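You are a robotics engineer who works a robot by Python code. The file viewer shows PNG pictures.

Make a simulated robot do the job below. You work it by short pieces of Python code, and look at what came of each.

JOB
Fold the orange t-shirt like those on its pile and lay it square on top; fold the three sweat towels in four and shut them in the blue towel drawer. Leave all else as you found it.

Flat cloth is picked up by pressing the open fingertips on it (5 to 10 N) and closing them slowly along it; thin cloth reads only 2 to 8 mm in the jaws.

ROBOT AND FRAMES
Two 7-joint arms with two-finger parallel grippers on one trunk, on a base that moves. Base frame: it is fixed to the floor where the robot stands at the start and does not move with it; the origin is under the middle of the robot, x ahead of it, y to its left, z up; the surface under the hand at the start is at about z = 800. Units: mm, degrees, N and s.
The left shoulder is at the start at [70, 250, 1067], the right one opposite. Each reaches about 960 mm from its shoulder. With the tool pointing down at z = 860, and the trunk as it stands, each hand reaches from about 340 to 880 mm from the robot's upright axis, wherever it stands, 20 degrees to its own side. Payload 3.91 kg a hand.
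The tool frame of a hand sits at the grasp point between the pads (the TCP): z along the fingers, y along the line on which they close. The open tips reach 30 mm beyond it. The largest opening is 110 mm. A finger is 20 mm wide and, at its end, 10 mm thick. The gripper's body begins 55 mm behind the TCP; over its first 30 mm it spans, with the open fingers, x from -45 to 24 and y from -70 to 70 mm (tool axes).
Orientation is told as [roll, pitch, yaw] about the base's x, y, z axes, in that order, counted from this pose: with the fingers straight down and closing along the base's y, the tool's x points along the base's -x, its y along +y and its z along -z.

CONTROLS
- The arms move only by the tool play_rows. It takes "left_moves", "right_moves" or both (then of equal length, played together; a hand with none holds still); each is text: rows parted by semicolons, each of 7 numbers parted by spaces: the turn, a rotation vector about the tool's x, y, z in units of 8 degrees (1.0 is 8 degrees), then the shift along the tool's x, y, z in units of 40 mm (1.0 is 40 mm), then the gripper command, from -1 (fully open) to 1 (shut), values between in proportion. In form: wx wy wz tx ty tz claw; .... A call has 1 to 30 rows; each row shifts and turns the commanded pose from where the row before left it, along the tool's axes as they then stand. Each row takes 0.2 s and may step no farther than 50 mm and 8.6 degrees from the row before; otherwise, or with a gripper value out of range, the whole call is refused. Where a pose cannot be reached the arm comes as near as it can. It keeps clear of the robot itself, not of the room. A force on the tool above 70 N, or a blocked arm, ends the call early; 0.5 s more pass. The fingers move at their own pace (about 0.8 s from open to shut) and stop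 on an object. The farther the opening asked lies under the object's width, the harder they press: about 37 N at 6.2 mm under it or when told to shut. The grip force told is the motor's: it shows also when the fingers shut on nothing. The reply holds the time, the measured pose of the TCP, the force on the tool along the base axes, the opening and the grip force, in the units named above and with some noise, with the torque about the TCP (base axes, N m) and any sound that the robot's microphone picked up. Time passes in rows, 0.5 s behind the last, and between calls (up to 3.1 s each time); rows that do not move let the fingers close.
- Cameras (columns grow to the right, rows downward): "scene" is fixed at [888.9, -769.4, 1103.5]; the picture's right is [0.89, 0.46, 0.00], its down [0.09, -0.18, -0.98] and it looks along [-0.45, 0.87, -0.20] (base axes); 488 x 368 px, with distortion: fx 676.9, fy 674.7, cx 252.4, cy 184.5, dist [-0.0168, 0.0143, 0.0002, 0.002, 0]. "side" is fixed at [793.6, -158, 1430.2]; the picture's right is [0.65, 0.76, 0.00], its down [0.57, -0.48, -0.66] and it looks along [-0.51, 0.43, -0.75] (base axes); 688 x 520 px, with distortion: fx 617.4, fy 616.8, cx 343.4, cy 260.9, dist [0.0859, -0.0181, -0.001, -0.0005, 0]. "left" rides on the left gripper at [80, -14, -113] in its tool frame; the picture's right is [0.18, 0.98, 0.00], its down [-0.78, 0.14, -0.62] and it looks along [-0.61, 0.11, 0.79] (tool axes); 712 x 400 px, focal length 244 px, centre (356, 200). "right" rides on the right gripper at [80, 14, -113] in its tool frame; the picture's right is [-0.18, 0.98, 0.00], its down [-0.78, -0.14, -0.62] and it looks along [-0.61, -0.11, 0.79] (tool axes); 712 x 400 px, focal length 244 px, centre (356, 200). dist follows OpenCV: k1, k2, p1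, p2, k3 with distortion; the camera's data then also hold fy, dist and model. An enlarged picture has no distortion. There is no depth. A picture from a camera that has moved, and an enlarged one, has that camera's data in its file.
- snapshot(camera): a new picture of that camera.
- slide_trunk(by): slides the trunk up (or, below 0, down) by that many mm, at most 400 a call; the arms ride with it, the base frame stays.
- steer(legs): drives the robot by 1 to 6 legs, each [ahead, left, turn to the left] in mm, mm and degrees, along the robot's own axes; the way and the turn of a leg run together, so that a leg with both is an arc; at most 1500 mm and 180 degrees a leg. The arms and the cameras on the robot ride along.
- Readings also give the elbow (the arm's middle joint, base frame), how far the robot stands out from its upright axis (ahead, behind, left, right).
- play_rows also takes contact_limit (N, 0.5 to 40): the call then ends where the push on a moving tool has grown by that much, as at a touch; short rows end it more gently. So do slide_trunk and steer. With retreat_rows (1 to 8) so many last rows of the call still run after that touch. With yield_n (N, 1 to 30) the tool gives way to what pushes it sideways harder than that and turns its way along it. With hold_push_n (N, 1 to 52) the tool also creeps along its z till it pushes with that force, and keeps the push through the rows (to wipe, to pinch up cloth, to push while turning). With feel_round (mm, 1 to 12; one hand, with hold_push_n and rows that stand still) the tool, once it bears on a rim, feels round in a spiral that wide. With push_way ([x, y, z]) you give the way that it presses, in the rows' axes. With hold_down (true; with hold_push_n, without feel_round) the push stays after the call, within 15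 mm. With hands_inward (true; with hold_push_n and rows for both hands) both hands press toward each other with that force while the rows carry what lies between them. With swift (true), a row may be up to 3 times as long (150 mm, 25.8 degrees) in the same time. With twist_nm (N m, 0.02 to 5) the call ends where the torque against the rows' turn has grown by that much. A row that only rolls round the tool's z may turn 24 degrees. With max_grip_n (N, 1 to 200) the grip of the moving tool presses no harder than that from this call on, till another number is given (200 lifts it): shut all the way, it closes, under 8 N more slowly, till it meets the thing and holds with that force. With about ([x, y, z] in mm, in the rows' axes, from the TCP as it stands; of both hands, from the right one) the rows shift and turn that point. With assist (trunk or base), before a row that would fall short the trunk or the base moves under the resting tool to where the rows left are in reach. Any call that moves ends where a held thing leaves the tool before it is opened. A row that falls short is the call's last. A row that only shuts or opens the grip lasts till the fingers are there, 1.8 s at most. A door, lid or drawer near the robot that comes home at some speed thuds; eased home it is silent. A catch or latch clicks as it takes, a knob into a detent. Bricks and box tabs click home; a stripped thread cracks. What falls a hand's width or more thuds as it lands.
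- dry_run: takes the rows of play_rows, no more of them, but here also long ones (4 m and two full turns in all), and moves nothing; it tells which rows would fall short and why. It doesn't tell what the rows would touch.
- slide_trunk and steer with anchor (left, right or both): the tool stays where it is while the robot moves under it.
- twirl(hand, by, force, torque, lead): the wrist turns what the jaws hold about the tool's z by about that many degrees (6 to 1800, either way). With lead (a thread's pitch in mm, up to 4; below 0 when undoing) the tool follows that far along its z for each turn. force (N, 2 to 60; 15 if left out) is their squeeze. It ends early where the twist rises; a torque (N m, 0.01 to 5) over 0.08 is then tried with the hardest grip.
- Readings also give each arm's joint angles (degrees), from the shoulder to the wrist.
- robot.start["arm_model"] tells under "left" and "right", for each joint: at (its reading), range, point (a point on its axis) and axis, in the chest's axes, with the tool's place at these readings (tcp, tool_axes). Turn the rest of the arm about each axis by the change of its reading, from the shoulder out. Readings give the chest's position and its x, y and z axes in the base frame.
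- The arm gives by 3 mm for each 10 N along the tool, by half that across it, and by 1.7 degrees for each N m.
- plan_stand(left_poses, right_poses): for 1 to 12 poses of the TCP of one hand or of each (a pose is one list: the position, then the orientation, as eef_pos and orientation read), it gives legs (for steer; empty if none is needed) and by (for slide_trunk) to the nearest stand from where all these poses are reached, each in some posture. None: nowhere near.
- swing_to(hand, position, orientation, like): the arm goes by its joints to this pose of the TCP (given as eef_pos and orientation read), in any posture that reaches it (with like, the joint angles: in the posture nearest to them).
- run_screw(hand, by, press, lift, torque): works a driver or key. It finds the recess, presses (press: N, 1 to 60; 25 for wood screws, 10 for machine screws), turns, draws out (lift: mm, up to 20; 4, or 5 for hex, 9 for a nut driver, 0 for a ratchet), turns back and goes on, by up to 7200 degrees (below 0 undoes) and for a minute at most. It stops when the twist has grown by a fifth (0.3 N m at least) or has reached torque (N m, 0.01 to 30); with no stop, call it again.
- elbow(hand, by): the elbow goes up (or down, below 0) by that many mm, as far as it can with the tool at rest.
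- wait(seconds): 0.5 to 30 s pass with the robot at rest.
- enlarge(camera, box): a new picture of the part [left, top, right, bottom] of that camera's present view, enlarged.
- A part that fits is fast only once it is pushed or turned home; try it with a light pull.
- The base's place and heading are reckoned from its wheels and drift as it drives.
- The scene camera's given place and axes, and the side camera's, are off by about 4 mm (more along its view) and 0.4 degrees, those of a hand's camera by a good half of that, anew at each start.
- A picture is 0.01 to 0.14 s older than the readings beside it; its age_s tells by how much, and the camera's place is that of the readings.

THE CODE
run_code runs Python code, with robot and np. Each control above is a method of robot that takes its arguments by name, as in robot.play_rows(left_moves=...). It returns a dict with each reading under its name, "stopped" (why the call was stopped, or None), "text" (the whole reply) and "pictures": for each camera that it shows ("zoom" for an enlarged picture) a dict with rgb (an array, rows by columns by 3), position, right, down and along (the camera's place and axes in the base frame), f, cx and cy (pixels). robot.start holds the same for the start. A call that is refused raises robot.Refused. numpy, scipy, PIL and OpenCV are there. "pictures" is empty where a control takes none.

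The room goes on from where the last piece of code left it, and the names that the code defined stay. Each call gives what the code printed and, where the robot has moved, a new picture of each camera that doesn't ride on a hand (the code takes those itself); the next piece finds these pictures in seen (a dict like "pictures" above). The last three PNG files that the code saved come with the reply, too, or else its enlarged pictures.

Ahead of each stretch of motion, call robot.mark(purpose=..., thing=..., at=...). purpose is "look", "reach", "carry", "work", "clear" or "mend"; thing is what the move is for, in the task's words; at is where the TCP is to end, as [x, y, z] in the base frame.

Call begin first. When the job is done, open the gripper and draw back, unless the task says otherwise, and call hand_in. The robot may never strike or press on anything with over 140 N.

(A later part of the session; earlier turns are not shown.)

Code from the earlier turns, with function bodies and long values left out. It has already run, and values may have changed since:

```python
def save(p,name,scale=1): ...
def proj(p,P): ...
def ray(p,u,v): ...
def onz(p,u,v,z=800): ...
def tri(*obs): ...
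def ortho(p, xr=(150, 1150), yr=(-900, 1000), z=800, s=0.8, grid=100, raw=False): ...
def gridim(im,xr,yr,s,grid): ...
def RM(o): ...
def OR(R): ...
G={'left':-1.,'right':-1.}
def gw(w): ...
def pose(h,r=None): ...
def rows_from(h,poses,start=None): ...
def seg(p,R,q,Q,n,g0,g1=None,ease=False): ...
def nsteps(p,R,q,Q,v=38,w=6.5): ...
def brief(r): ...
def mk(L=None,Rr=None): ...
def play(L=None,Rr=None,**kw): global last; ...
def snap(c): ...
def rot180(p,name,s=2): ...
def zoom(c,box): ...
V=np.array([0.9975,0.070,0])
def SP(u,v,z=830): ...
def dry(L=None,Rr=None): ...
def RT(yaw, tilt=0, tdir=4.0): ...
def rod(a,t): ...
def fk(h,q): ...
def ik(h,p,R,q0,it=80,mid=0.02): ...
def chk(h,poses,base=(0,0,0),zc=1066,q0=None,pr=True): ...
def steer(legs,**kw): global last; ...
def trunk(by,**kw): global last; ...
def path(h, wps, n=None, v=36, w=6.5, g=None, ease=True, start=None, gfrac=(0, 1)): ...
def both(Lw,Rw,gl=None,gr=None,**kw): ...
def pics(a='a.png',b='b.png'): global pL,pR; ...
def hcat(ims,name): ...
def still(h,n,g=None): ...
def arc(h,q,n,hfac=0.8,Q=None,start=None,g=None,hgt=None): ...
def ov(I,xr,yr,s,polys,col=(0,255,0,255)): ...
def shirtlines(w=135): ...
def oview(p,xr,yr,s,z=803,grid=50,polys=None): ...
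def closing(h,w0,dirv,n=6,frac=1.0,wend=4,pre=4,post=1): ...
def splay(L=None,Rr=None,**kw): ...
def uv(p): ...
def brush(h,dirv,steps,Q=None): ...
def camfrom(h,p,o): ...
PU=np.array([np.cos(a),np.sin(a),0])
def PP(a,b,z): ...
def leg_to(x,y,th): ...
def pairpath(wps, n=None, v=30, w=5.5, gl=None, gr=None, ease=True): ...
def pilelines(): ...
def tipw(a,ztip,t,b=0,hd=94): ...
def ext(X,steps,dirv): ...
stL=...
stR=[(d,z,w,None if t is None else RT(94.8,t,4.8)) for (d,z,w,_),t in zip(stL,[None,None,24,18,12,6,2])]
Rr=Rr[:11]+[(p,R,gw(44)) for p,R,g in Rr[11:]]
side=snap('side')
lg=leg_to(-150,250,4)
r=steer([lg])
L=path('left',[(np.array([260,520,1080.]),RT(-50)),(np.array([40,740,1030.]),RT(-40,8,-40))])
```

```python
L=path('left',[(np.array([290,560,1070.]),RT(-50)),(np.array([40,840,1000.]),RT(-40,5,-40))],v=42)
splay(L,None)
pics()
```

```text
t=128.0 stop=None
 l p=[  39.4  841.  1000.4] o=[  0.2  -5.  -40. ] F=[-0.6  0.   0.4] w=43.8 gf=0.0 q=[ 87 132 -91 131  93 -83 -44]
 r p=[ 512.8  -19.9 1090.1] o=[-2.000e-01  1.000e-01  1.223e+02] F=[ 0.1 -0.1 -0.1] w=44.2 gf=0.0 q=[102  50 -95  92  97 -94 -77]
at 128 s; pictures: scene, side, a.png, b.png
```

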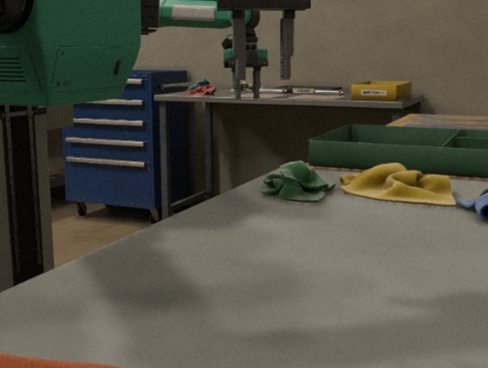

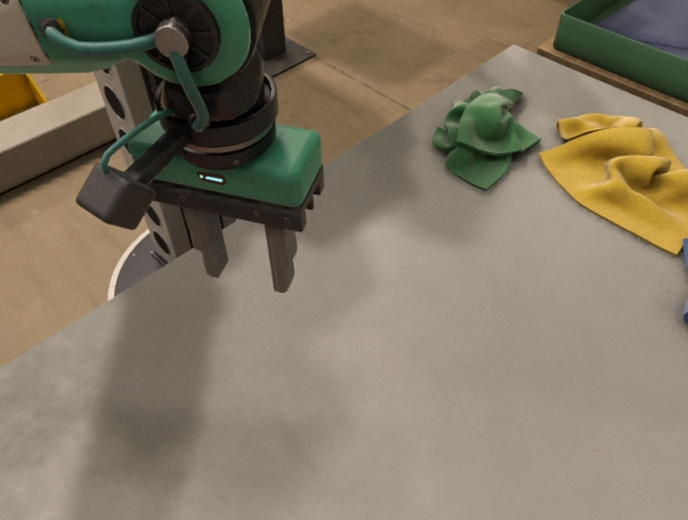

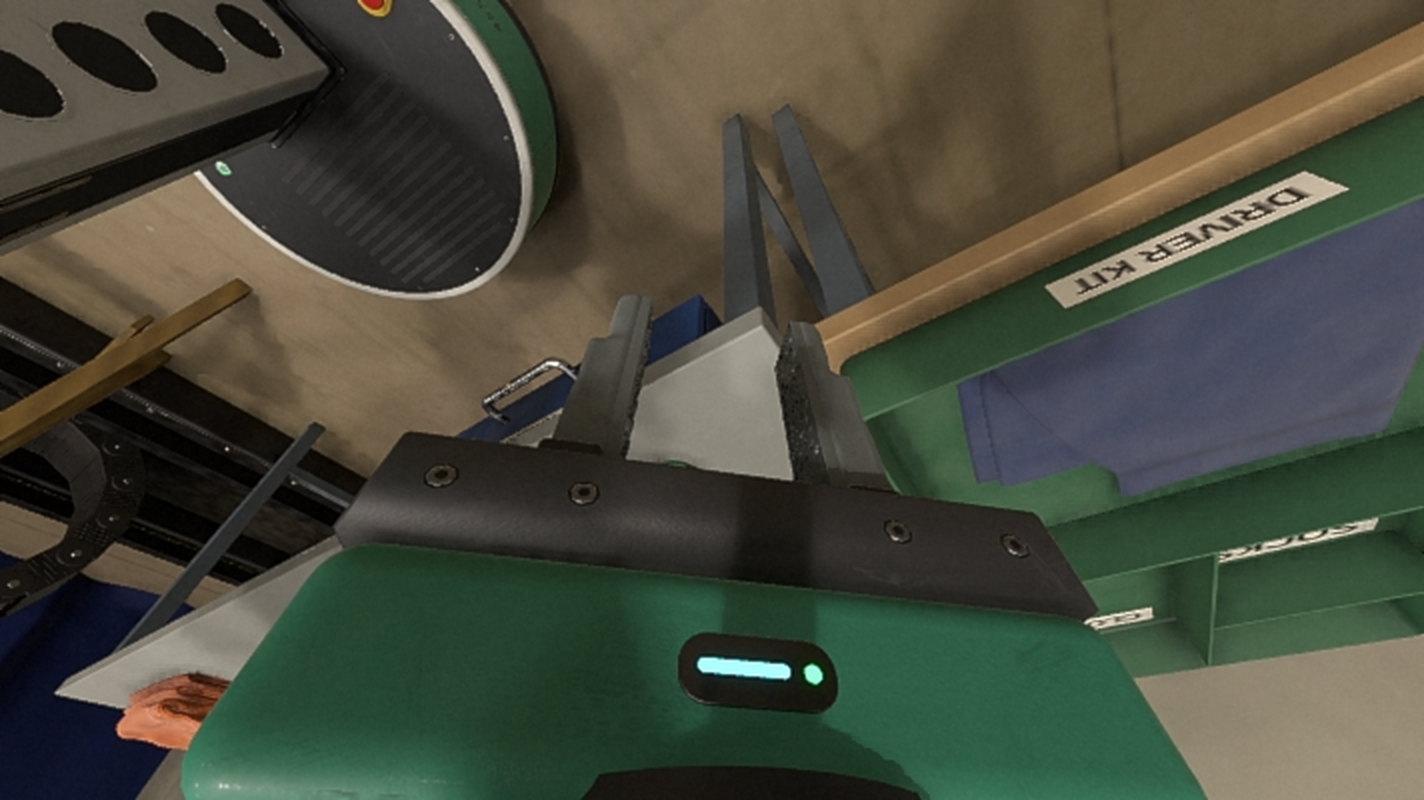

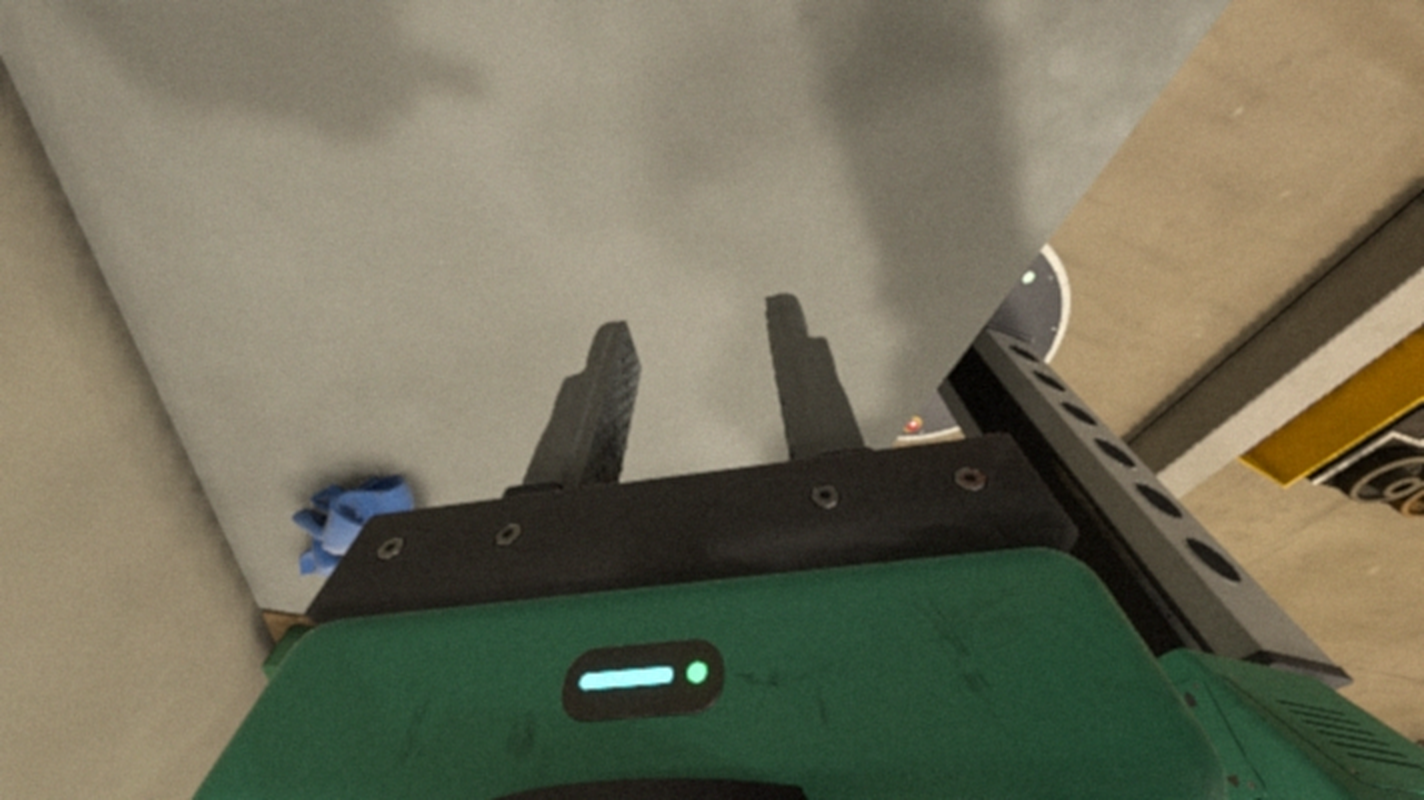

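```python
pD1=pL
zD1=zoom('left',[200,120,420,250]); save(zD1,'a.png',2)
def planex(p,u,v,off):
    # plane parallel to the table front, 'off' mm behind the front edge
    d=ray(p,u,v); P0=np.array([166.,815,0])+V*off; t=((P0-p['position'])@V)/(d@V); return p['position']+t*d
print('corner',onz(pL,760/2,307/2,800), 'leg foot',onz(pL,738/2,115/2,0))
for off in [10,25,40,55]:
    print(off,'front low-left',np.round(planex(pL,700/2,296/2,off)),'handle',np.round(planex(pL,552/2,362/2,off-35)),np.round(planex(pL,487/2,403/2,off-35)),'foot',np.round(planex(pL,575/2,373/2,off)),np.round(planex(pL,503/2,417/2,off)))
save(zoom('left',[0,300,180,400]),'b.png',2)
```

```text
corner [143.67691889 818.51028605 800.        ] leg foot [196.60322805 797.68224198   0.        ]
10 front low-left [181. 741. 667.] handle [158. 570. 696.] [166. 465. 699.] foot [193. 566. 675.] [202. 444. 680.]
25 front low-left [197. 730. 635.] handle [175. 543. 661.] [183. 429. 664.] foot [210. 543. 644.] [219. 412. 649.]
40 front low-left [213. 720. 604.] handle [192. 516. 625.] [201. 393. 629.] foot [227. 520. 613.] [237. 381. 619.]
55 front low-left [229. 710. 572.] handle [209. 489. 590.] [218. 356. 594.] foot [243. 497. 582.] [254. 349. 588.]
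at 128 s; pictures: a.png, b.png
```

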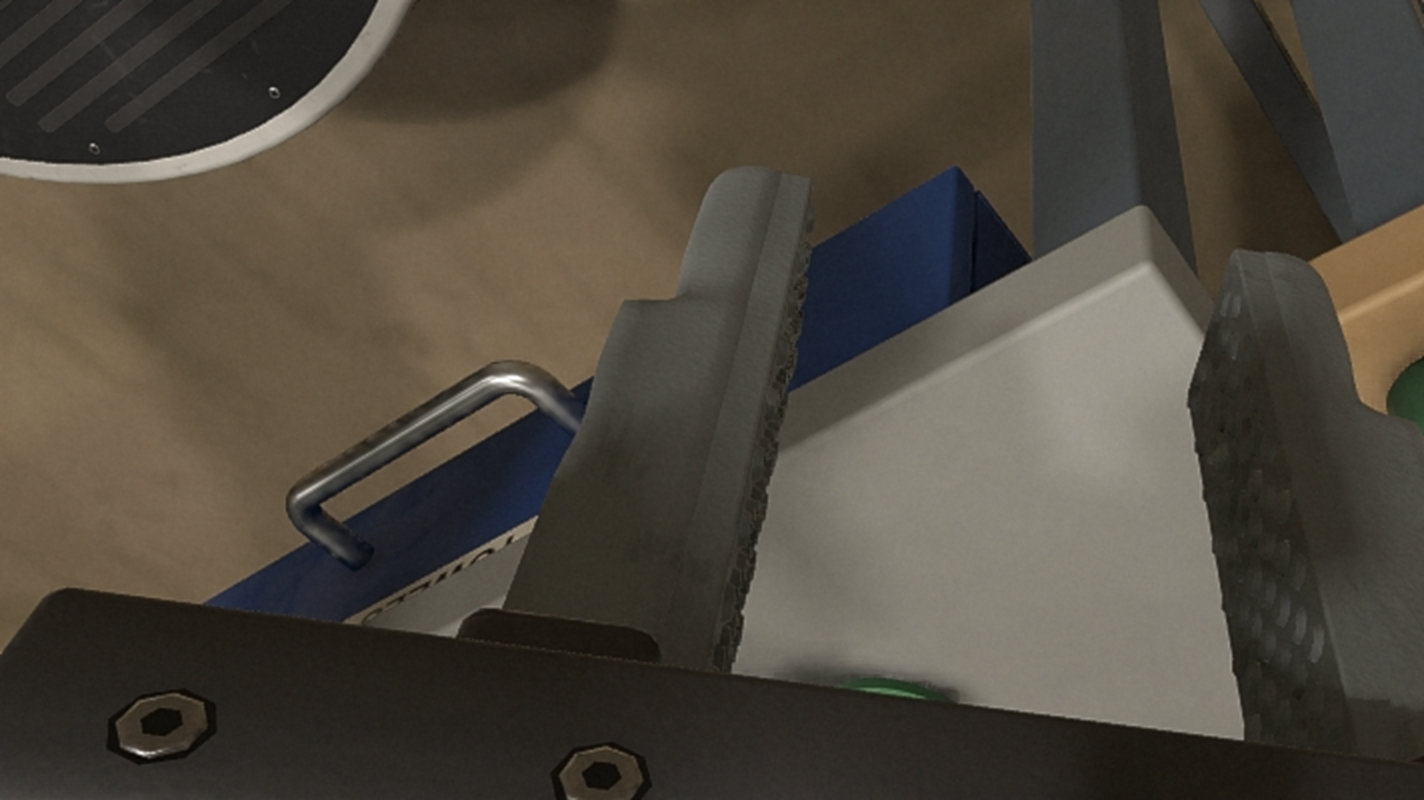

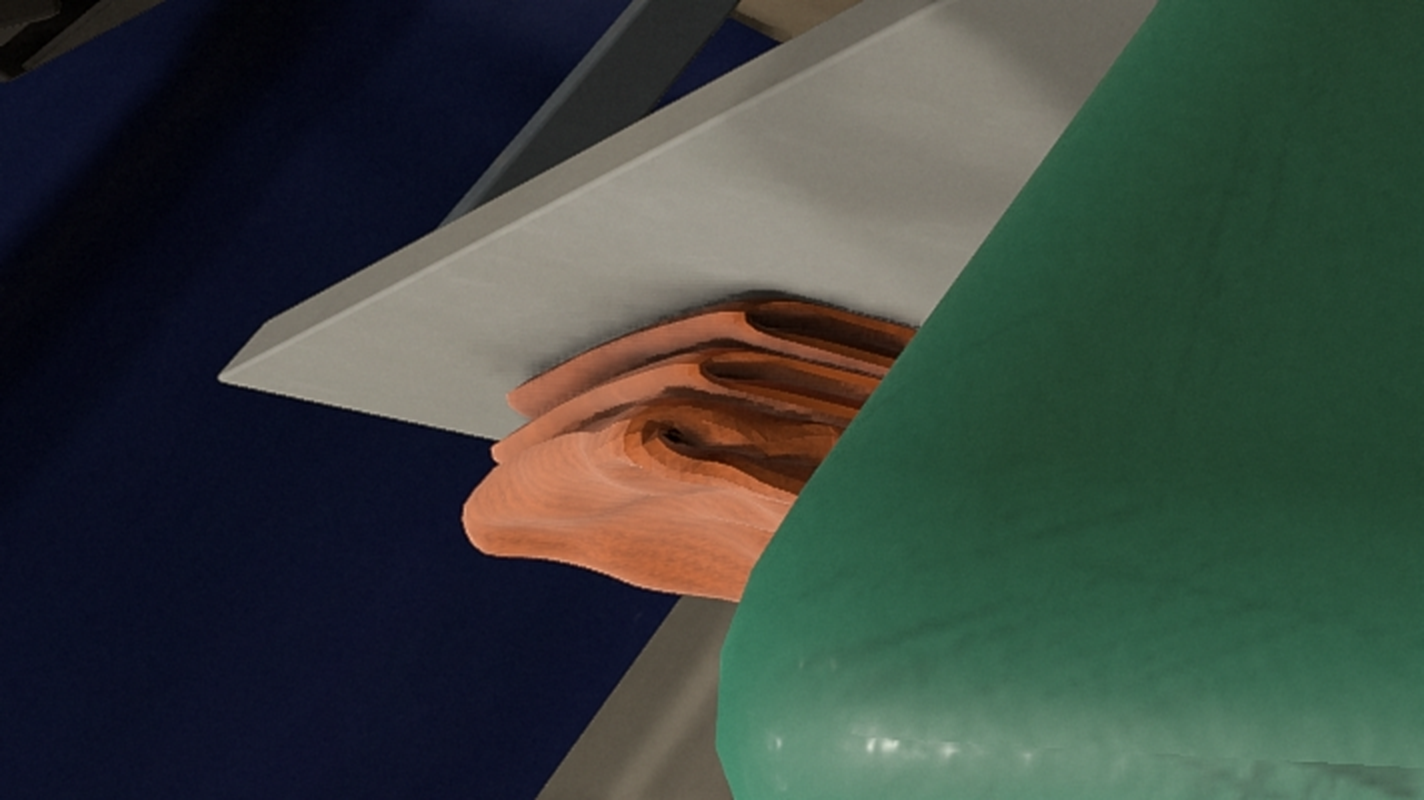

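```python
zg=zoom('side',[420,70,560,200]); zy=zoom('side',[525,100,688,270]); zsc=zoom('scene',[250,140,488,230])
save(zg,'a.png',1.6); save(zy,'b.png',1.6); save(zsc,'c.png',3)
```

```text
at 128 s; pictures: a.png, b.png, c.png
```

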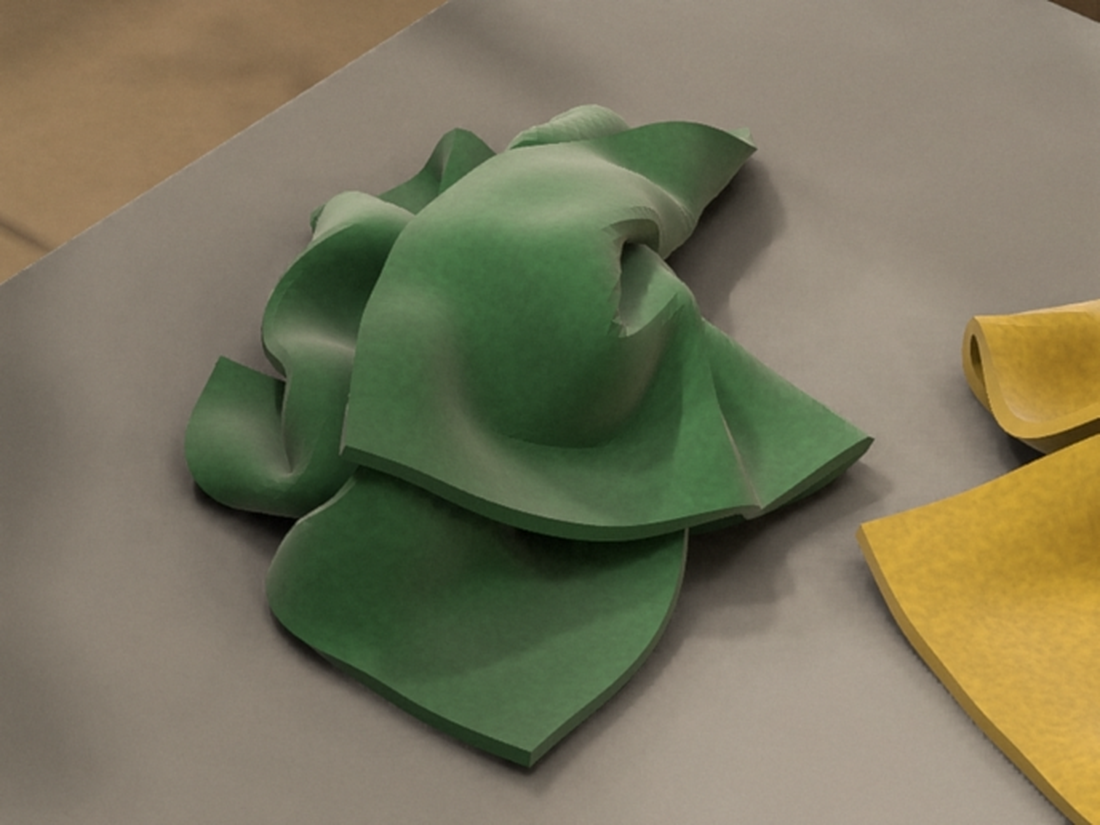

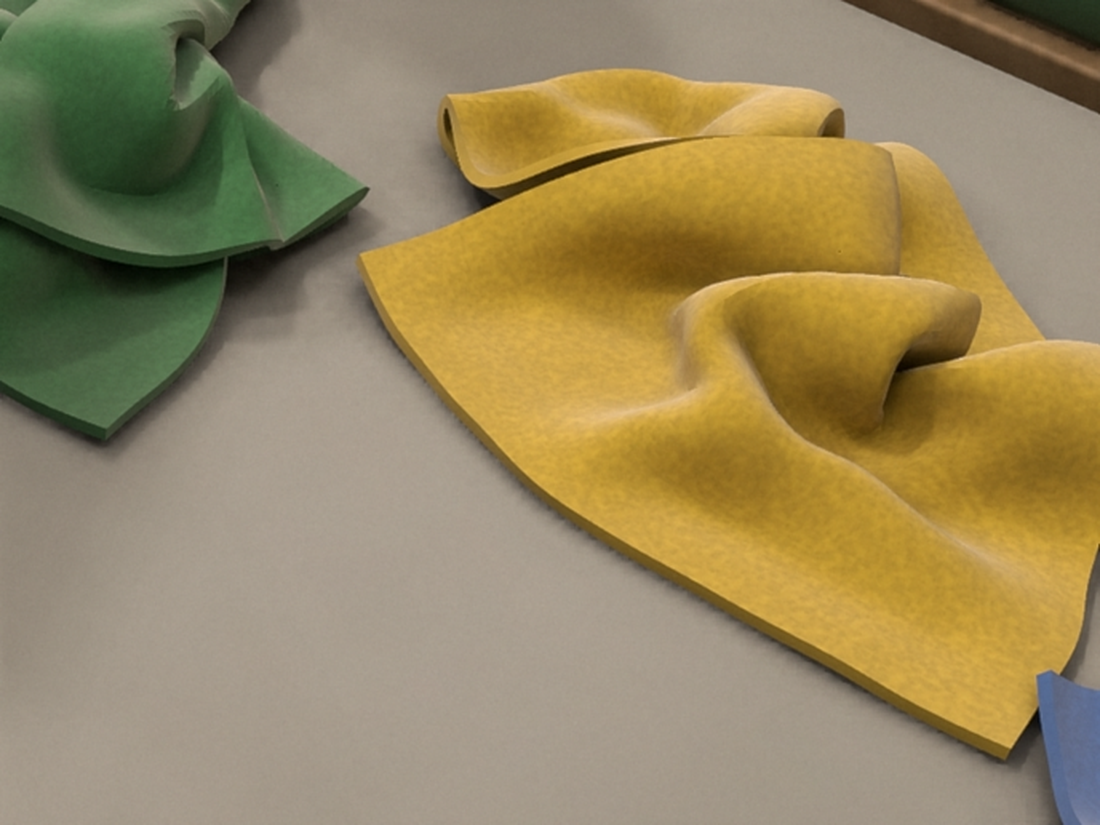

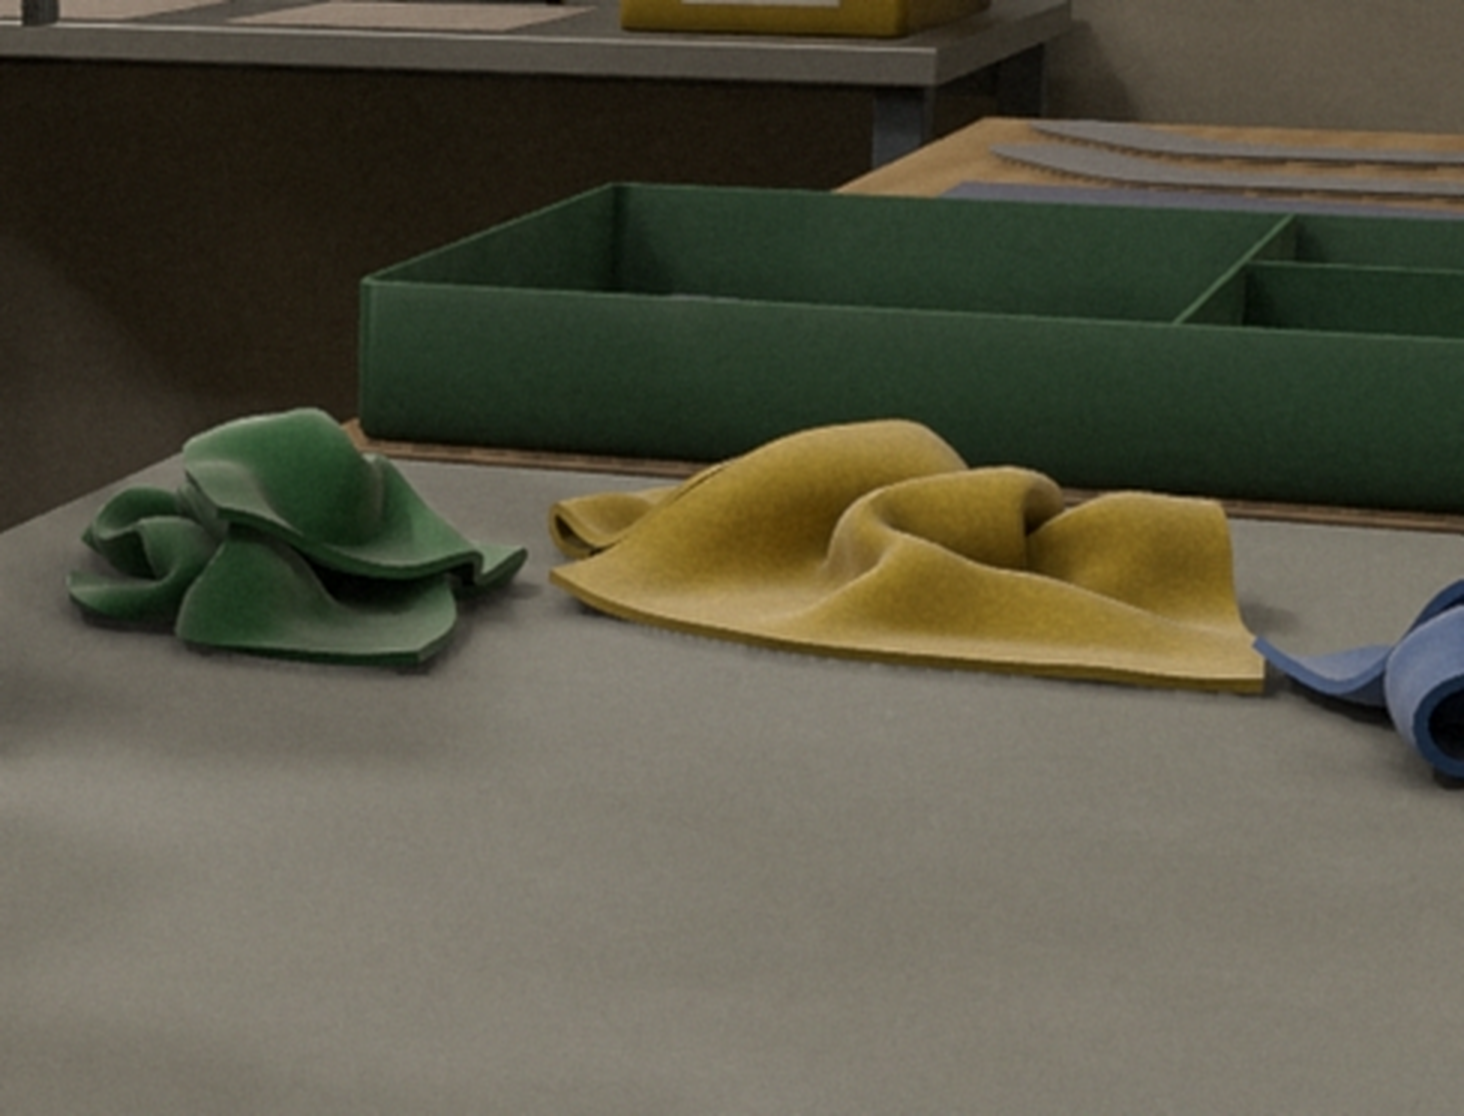

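```python
print(onz(zy,362/1.6,256/1.6,804),onz(zy,1006/1.6,746/1.6,804))
robot.mark(purpose='reach',thing='yellow sweat towel, two corners',at=[420,590,835])
r=steer([leg_to(-75,315,4)]); print(brief(r),r['robot x, y, heading'])
L,Rr=both([(np.array([380,790,1020.]),RT(-100)),(np.array([600,620,990.]),RT(-160)),(np.array([628,560,910.]),RT(-174,4,96))],[(np.array([450,330,1040.]),RT(50)),(np.array([410,530,970.]),RT(-10)),(np.array([421,587,910.]),RT(-27,4,63))],gw(38),gw(38),v=40,w=7)
print(len(L),dry(L,Rr))
```

```text
[397.95633594 583.76052235 804.        ] [648.85589701 547.50928982 804.        ]
t=129.7 stop=None
 l p=[  81.8  904.  1000.4] o=[ -0.1  -5.  -38.8] F=[-0.5  0.   0.1] w=43.8 gf=0.0 q=[ 87 132 -91 131  93 -83 -44]
 r p=[ 571.8   52.7 1090.6] o=[-3.000e-01  1.000e-01  1.234e+02] F=[-0.6  0.1  0.3] w=44.2 gf=0.2 q=[102  50 -95  92  97 -94 -77] [-76.8, 316.4, 4.3]
24 every row is in reach
at 130 s; pictures: scene, side
```

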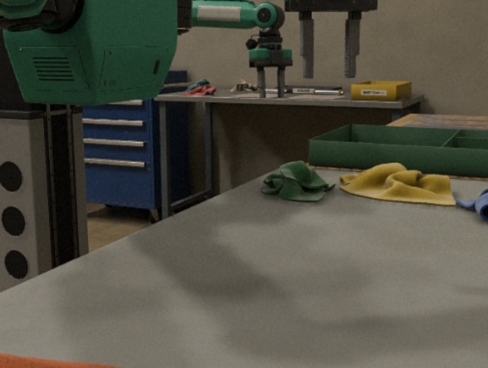

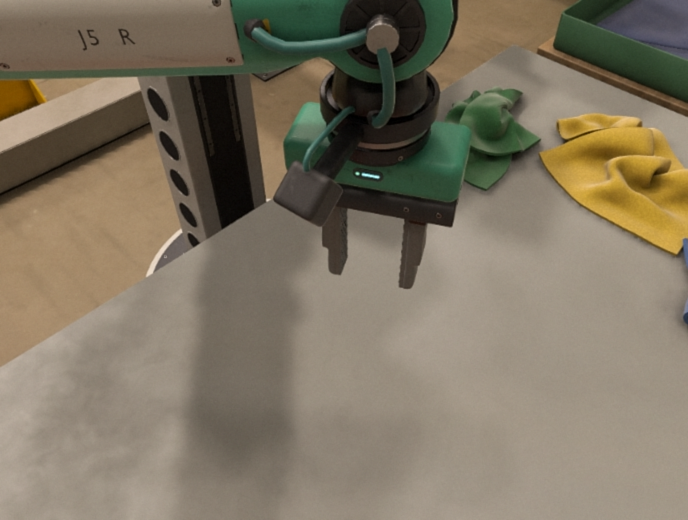

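```python
pD2=snap('left'); zD2=zoom('left',[200,120,420,250]); save(zD2,'c.png',2)
splay(L,Rr)
pics(None,None)
hcat([ortho(pL,xr=(540,740),yr=(480,680),s=3.3,z=804,grid=20),ortho(pR,xr=(320,520),yr=(490,690),s=3.3,z=804,grid=20)],'a.png')
save(pL,'b.png',2)
```

```text
t=135.7 stop=None
 l p=[628.3 560.5 908.8] o=[  -4.1    0.  -173.9] F=[-0.1 -0.4  0. ] w=37.8 gf=0.1 q=[  82   27  -92   69   82  -85 -135]
 r p=[422.  585.9 909.2] o=[  4.   -0.1 -27.1] F=[-0.3  0.1  0.3] w=38.1 gf=0.1 q=[  90  -14 -105   72   93  -72  117]
at 136 s; pictures: scene, side, c.png, a.png, b.png
```

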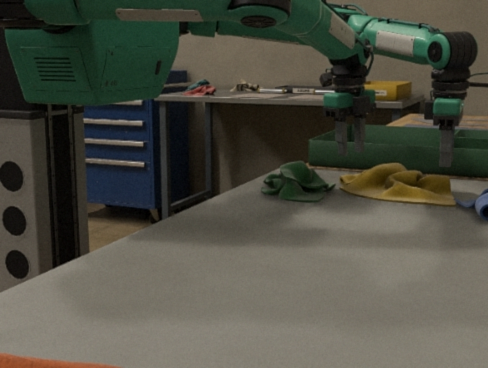

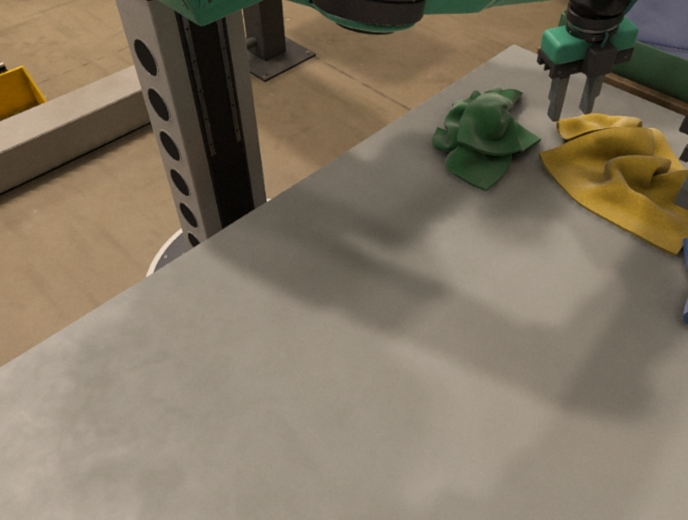

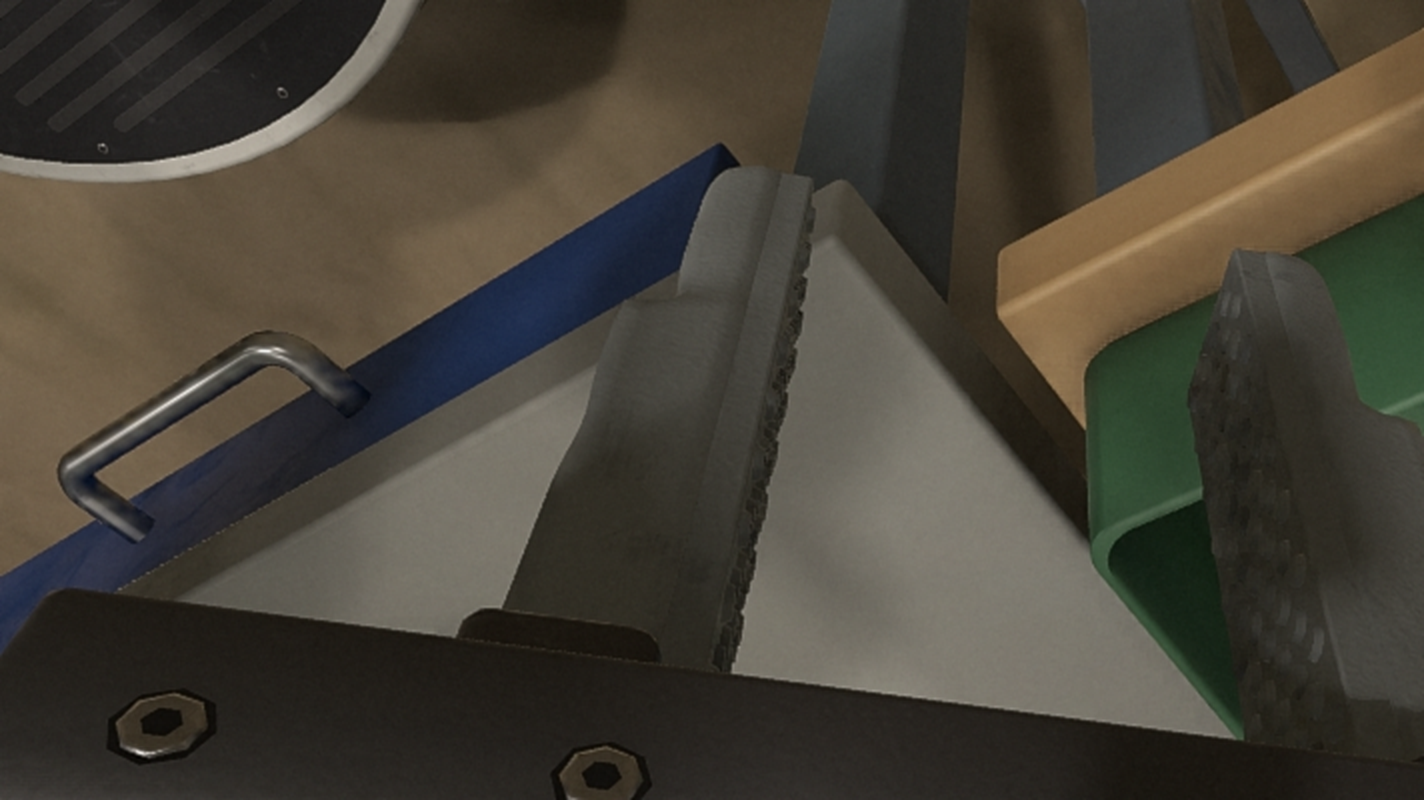

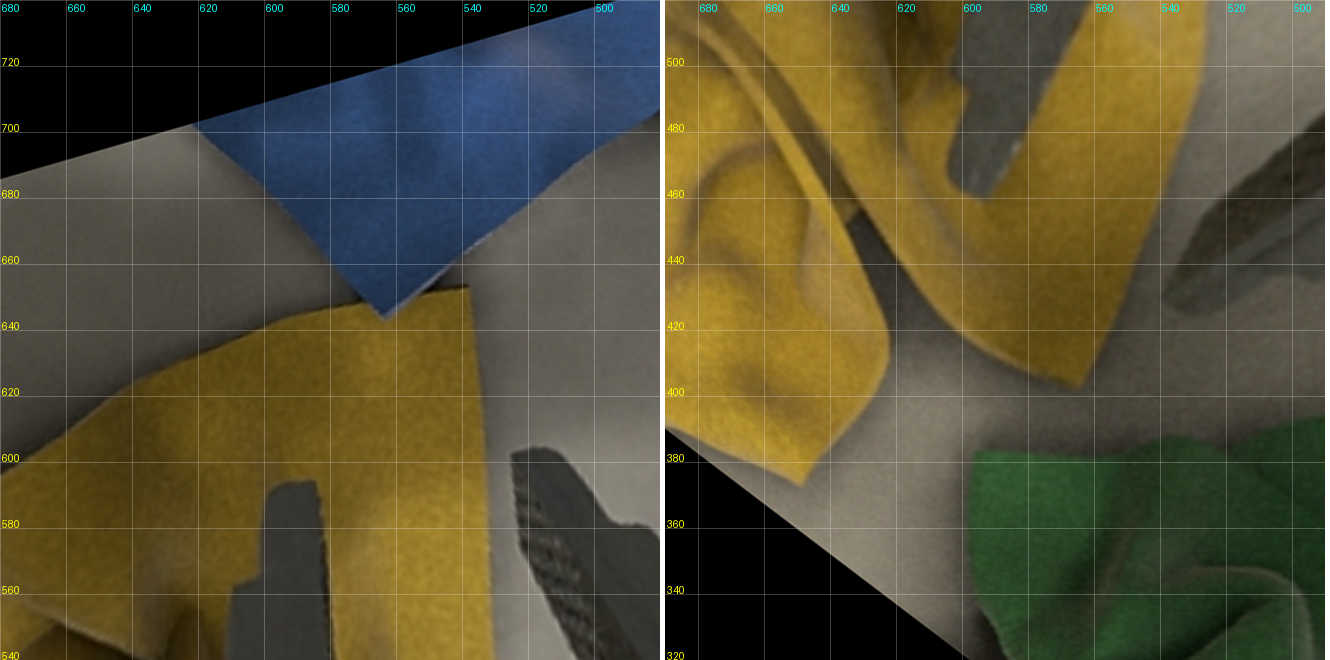

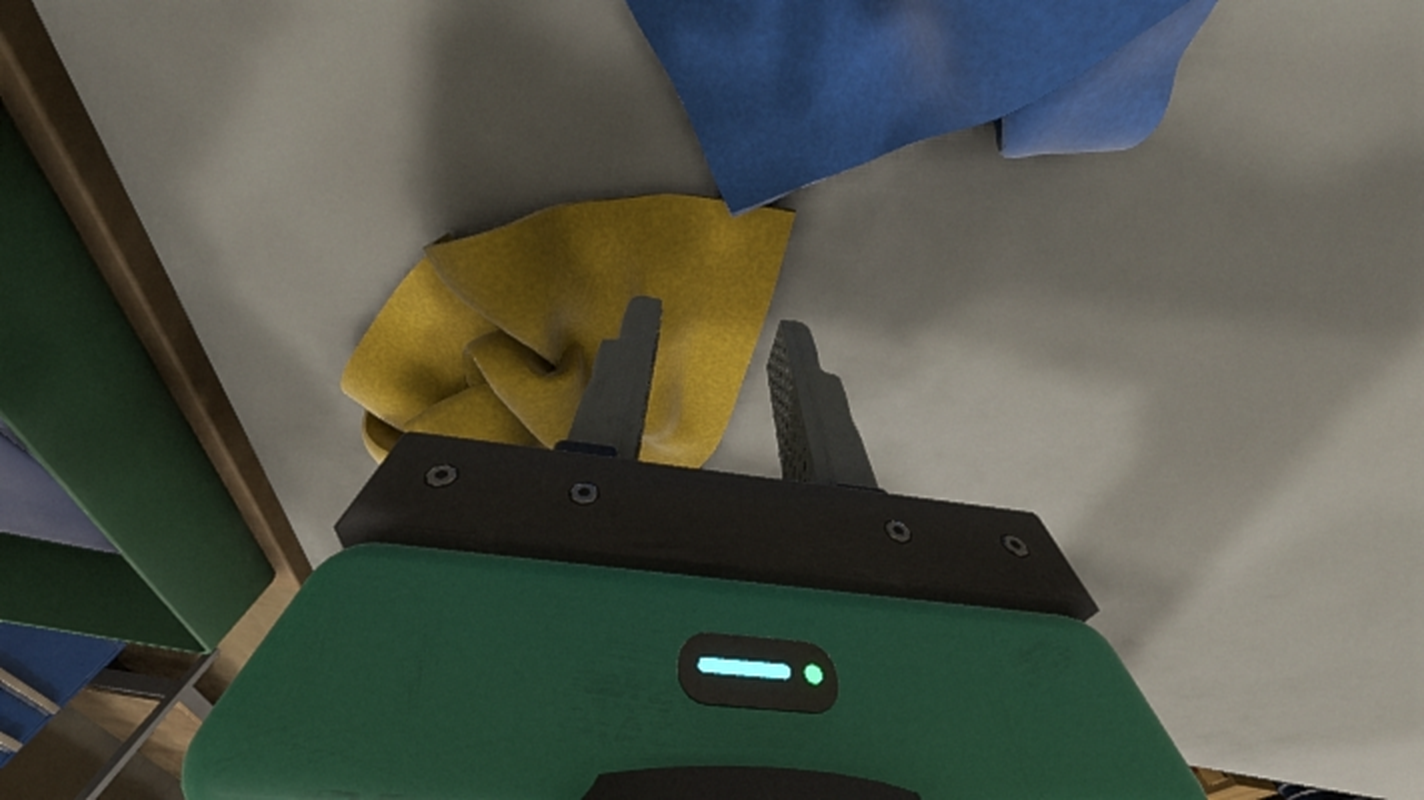

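```python
def dv(a): return np.array([np.cos(np.radians(a)),np.sin(np.radians(a)),0])
L,Rr=both([(np.array([631,548,837.]),RT(-174,4,96))],[(np.array([426,567,834.]),RT(-24,4,66))],v=18)
splay(L,Rr)
robot.mark(purpose='work',thing='yellow sweat towel, pinch corners',at=[432,581,830])
splay(closing('left',38,dv(96),wend=7,n=5,post=2),closing('right',38,dv(66),wend=7,n=5,post=2),hold_push_n=7)
pics(None,None)
save(zoom('left',[250,70,490,230]),'a.png',2);save(zoom('right',[230,70,470,230]),'b.png',2)
```

```text
t=137.2 stop=None
 l p=[631.4 548.4 836.5] o=[  -4.1    0.  -174. ] F=[-0.2 -0.3 -0.2] w=37.8 gf=0.1 q=[  77   23  -93   64   79  -80 -136]
 r p=[426.  566.5 833.3] o=[  3.6   0.2 -23.9] F=[0.  0.1 0.2] w=38.1 gf=0.0 q=[  84  -13 -110   70   89  -67  112]
t=144.6 stop=None
 l p=[629.7 563.7 830.8] o=[-3.600e+00  1.000e-01 -1.741e+02] F=[ 0.2 -1.7  7.2] w=4.2 gf=36.4 q=[  76   25  -92   63   79  -79 -138]
 r p=[432.4 580.8 828. ] o=[  4.    0.3 -23.8] F=[-0.8  0.7  6.8] w=4.2 gf=12.1 q=[  82  -15 -110   65   89  -67  110]
at 145 s; pictures: scene, side, a.png, b.png
```

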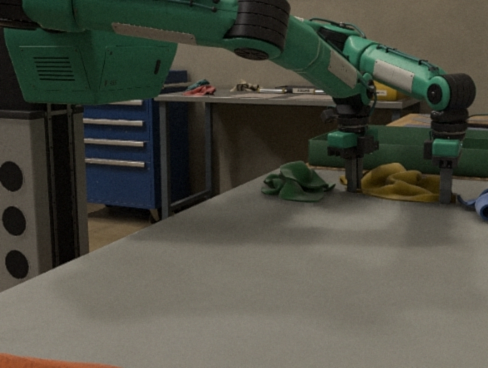

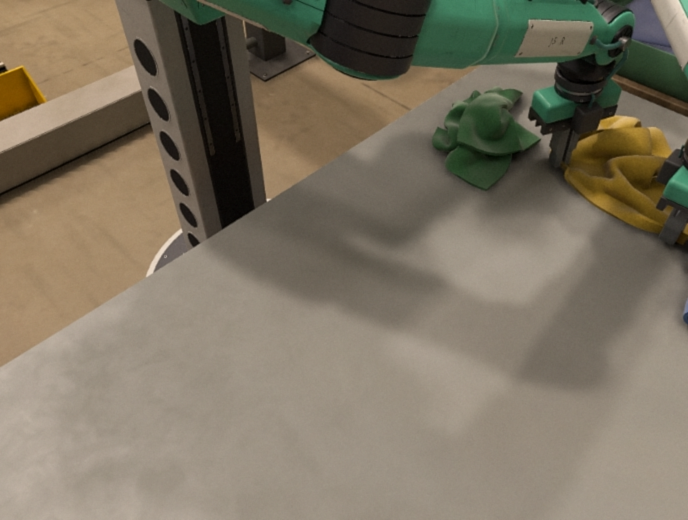

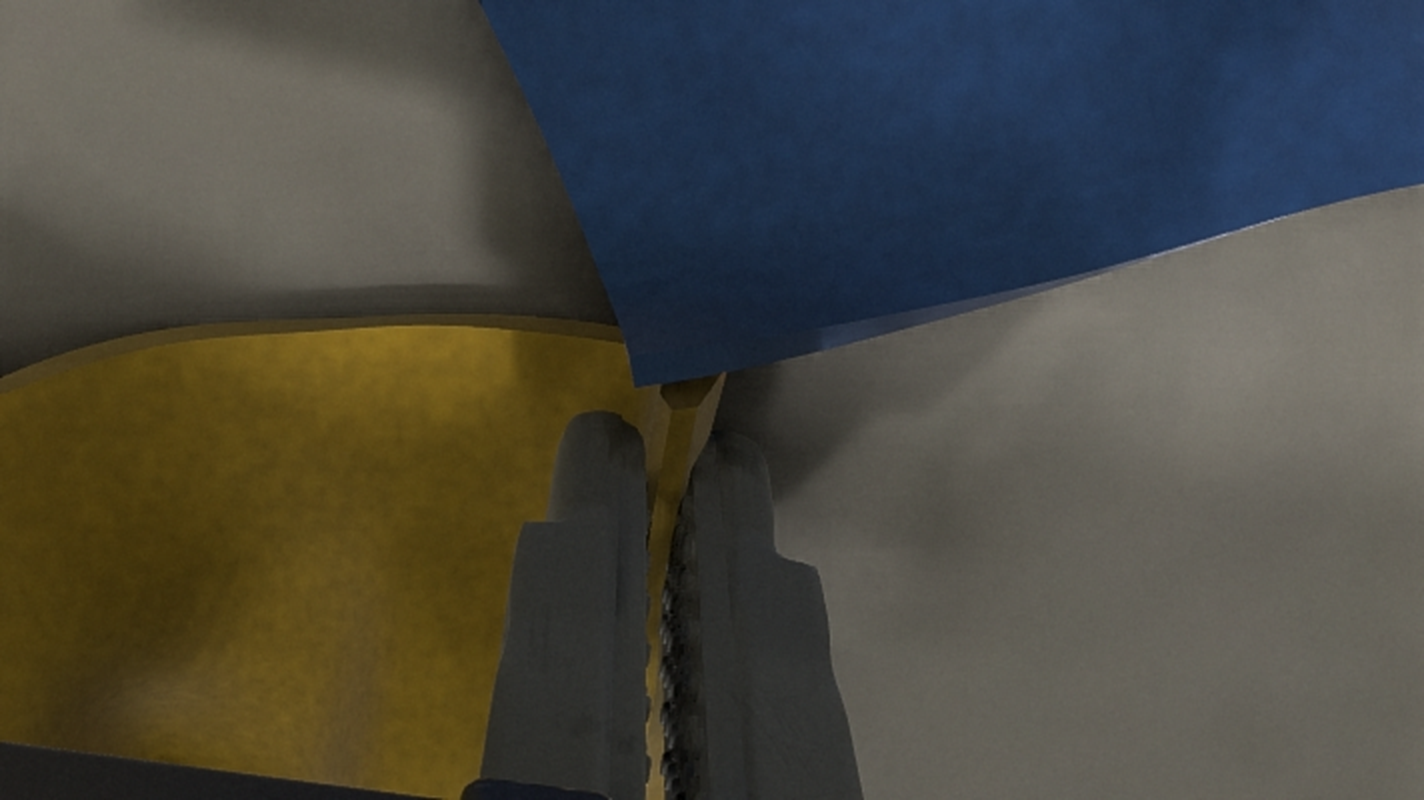

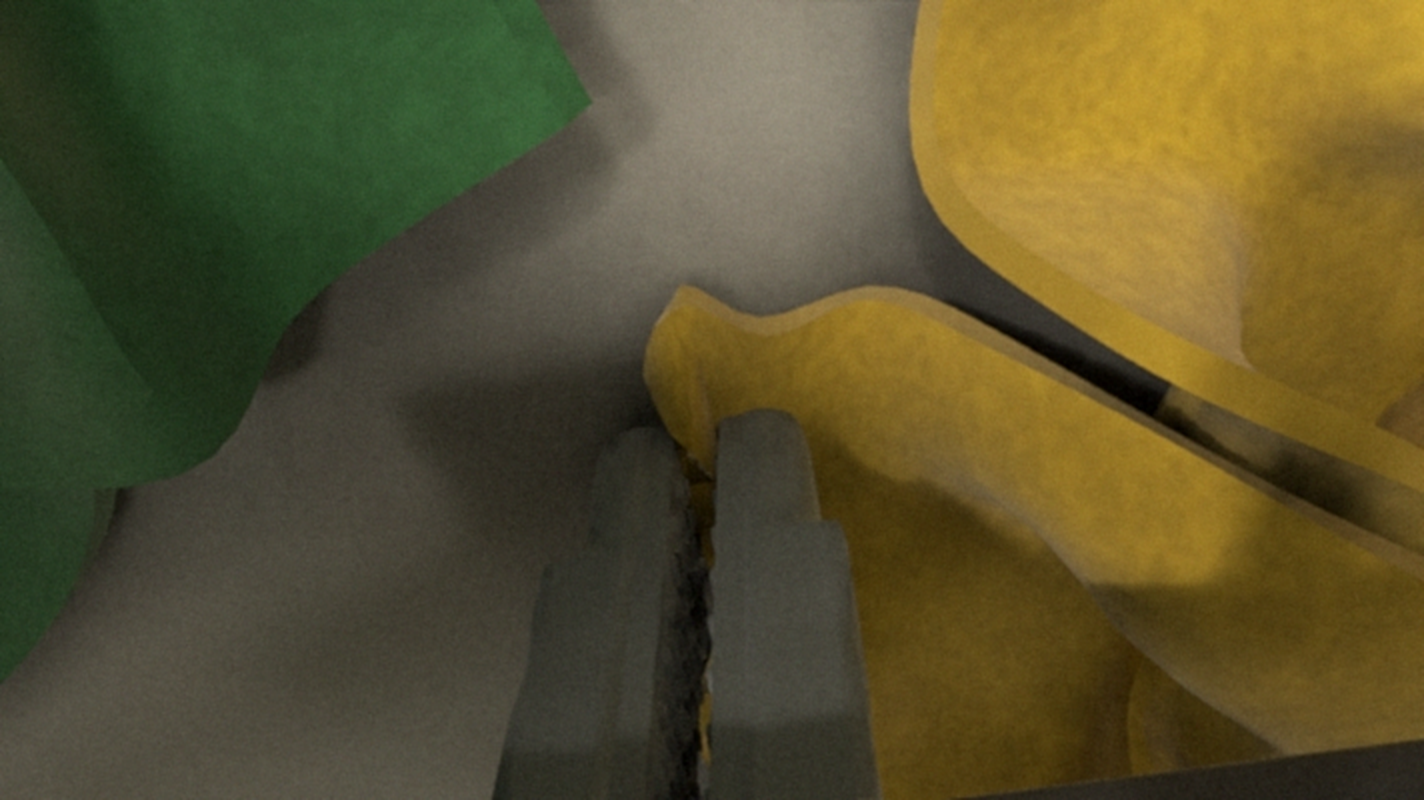

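```python
def closing(h,w0,dirv,n=4,frac=1.0,wend=5,wlast=15,pre=4,post=2):
    p,R=pose(h); dirv=np.array(dirv,float); ws=[w0]*(pre+1)+[w0+(wlast-w0)*i/n for i in range(1,n+1)]+[wend]*(post+1)
    out=[]
    for i,w in enumerate(ws):
        wn=ws[min(i+1,len(ws)-1)]
        out.append((p+dirv*frac*(w0-wn)/2,R,G[h] if w==w0 else (gw(w) if w>wend+1e-6 else 1.0)))
    return out
pl,Rl=pose('left');pr,Rq=pose('right'); c=(pl+pr)/2
robot.mark(purpose='carry',thing='yellow sweat towel, lift and spread',at=[520,470,1290])
L,Rr=pairpath([(c+[-12,-12,45],-4,100,RT(-176,2,94),RT(-16,2,74)),(np.array([520,545,1050]),0,107,RT(-180),RT(0)),(np.array([520,470,1290]),20,108,RT(-160),RT(20))],v=32)
print(len(L)); splay(L,Rr)
pics()
```

```text
18
t=148.8 stop=None
 l p=[ 621.7  504.5 1287.3] o=[  -0.5   -0.4 -160.3] F=[-3.7 -1.5 -0.5] w=4.2 gf=37.1 q=[ 114   17  -90   54  105 -109 -124]
 r p=[ 417.2  433.8 1288.4] o=[-0.1 -0.2 19.8] F=[3.6 1.5 0. ] w=3.5 gf=9.6 q=[ 119    6  -84   82  117 -102   65]
at 149 s; pictures: scene, side, a.png, b.png
```

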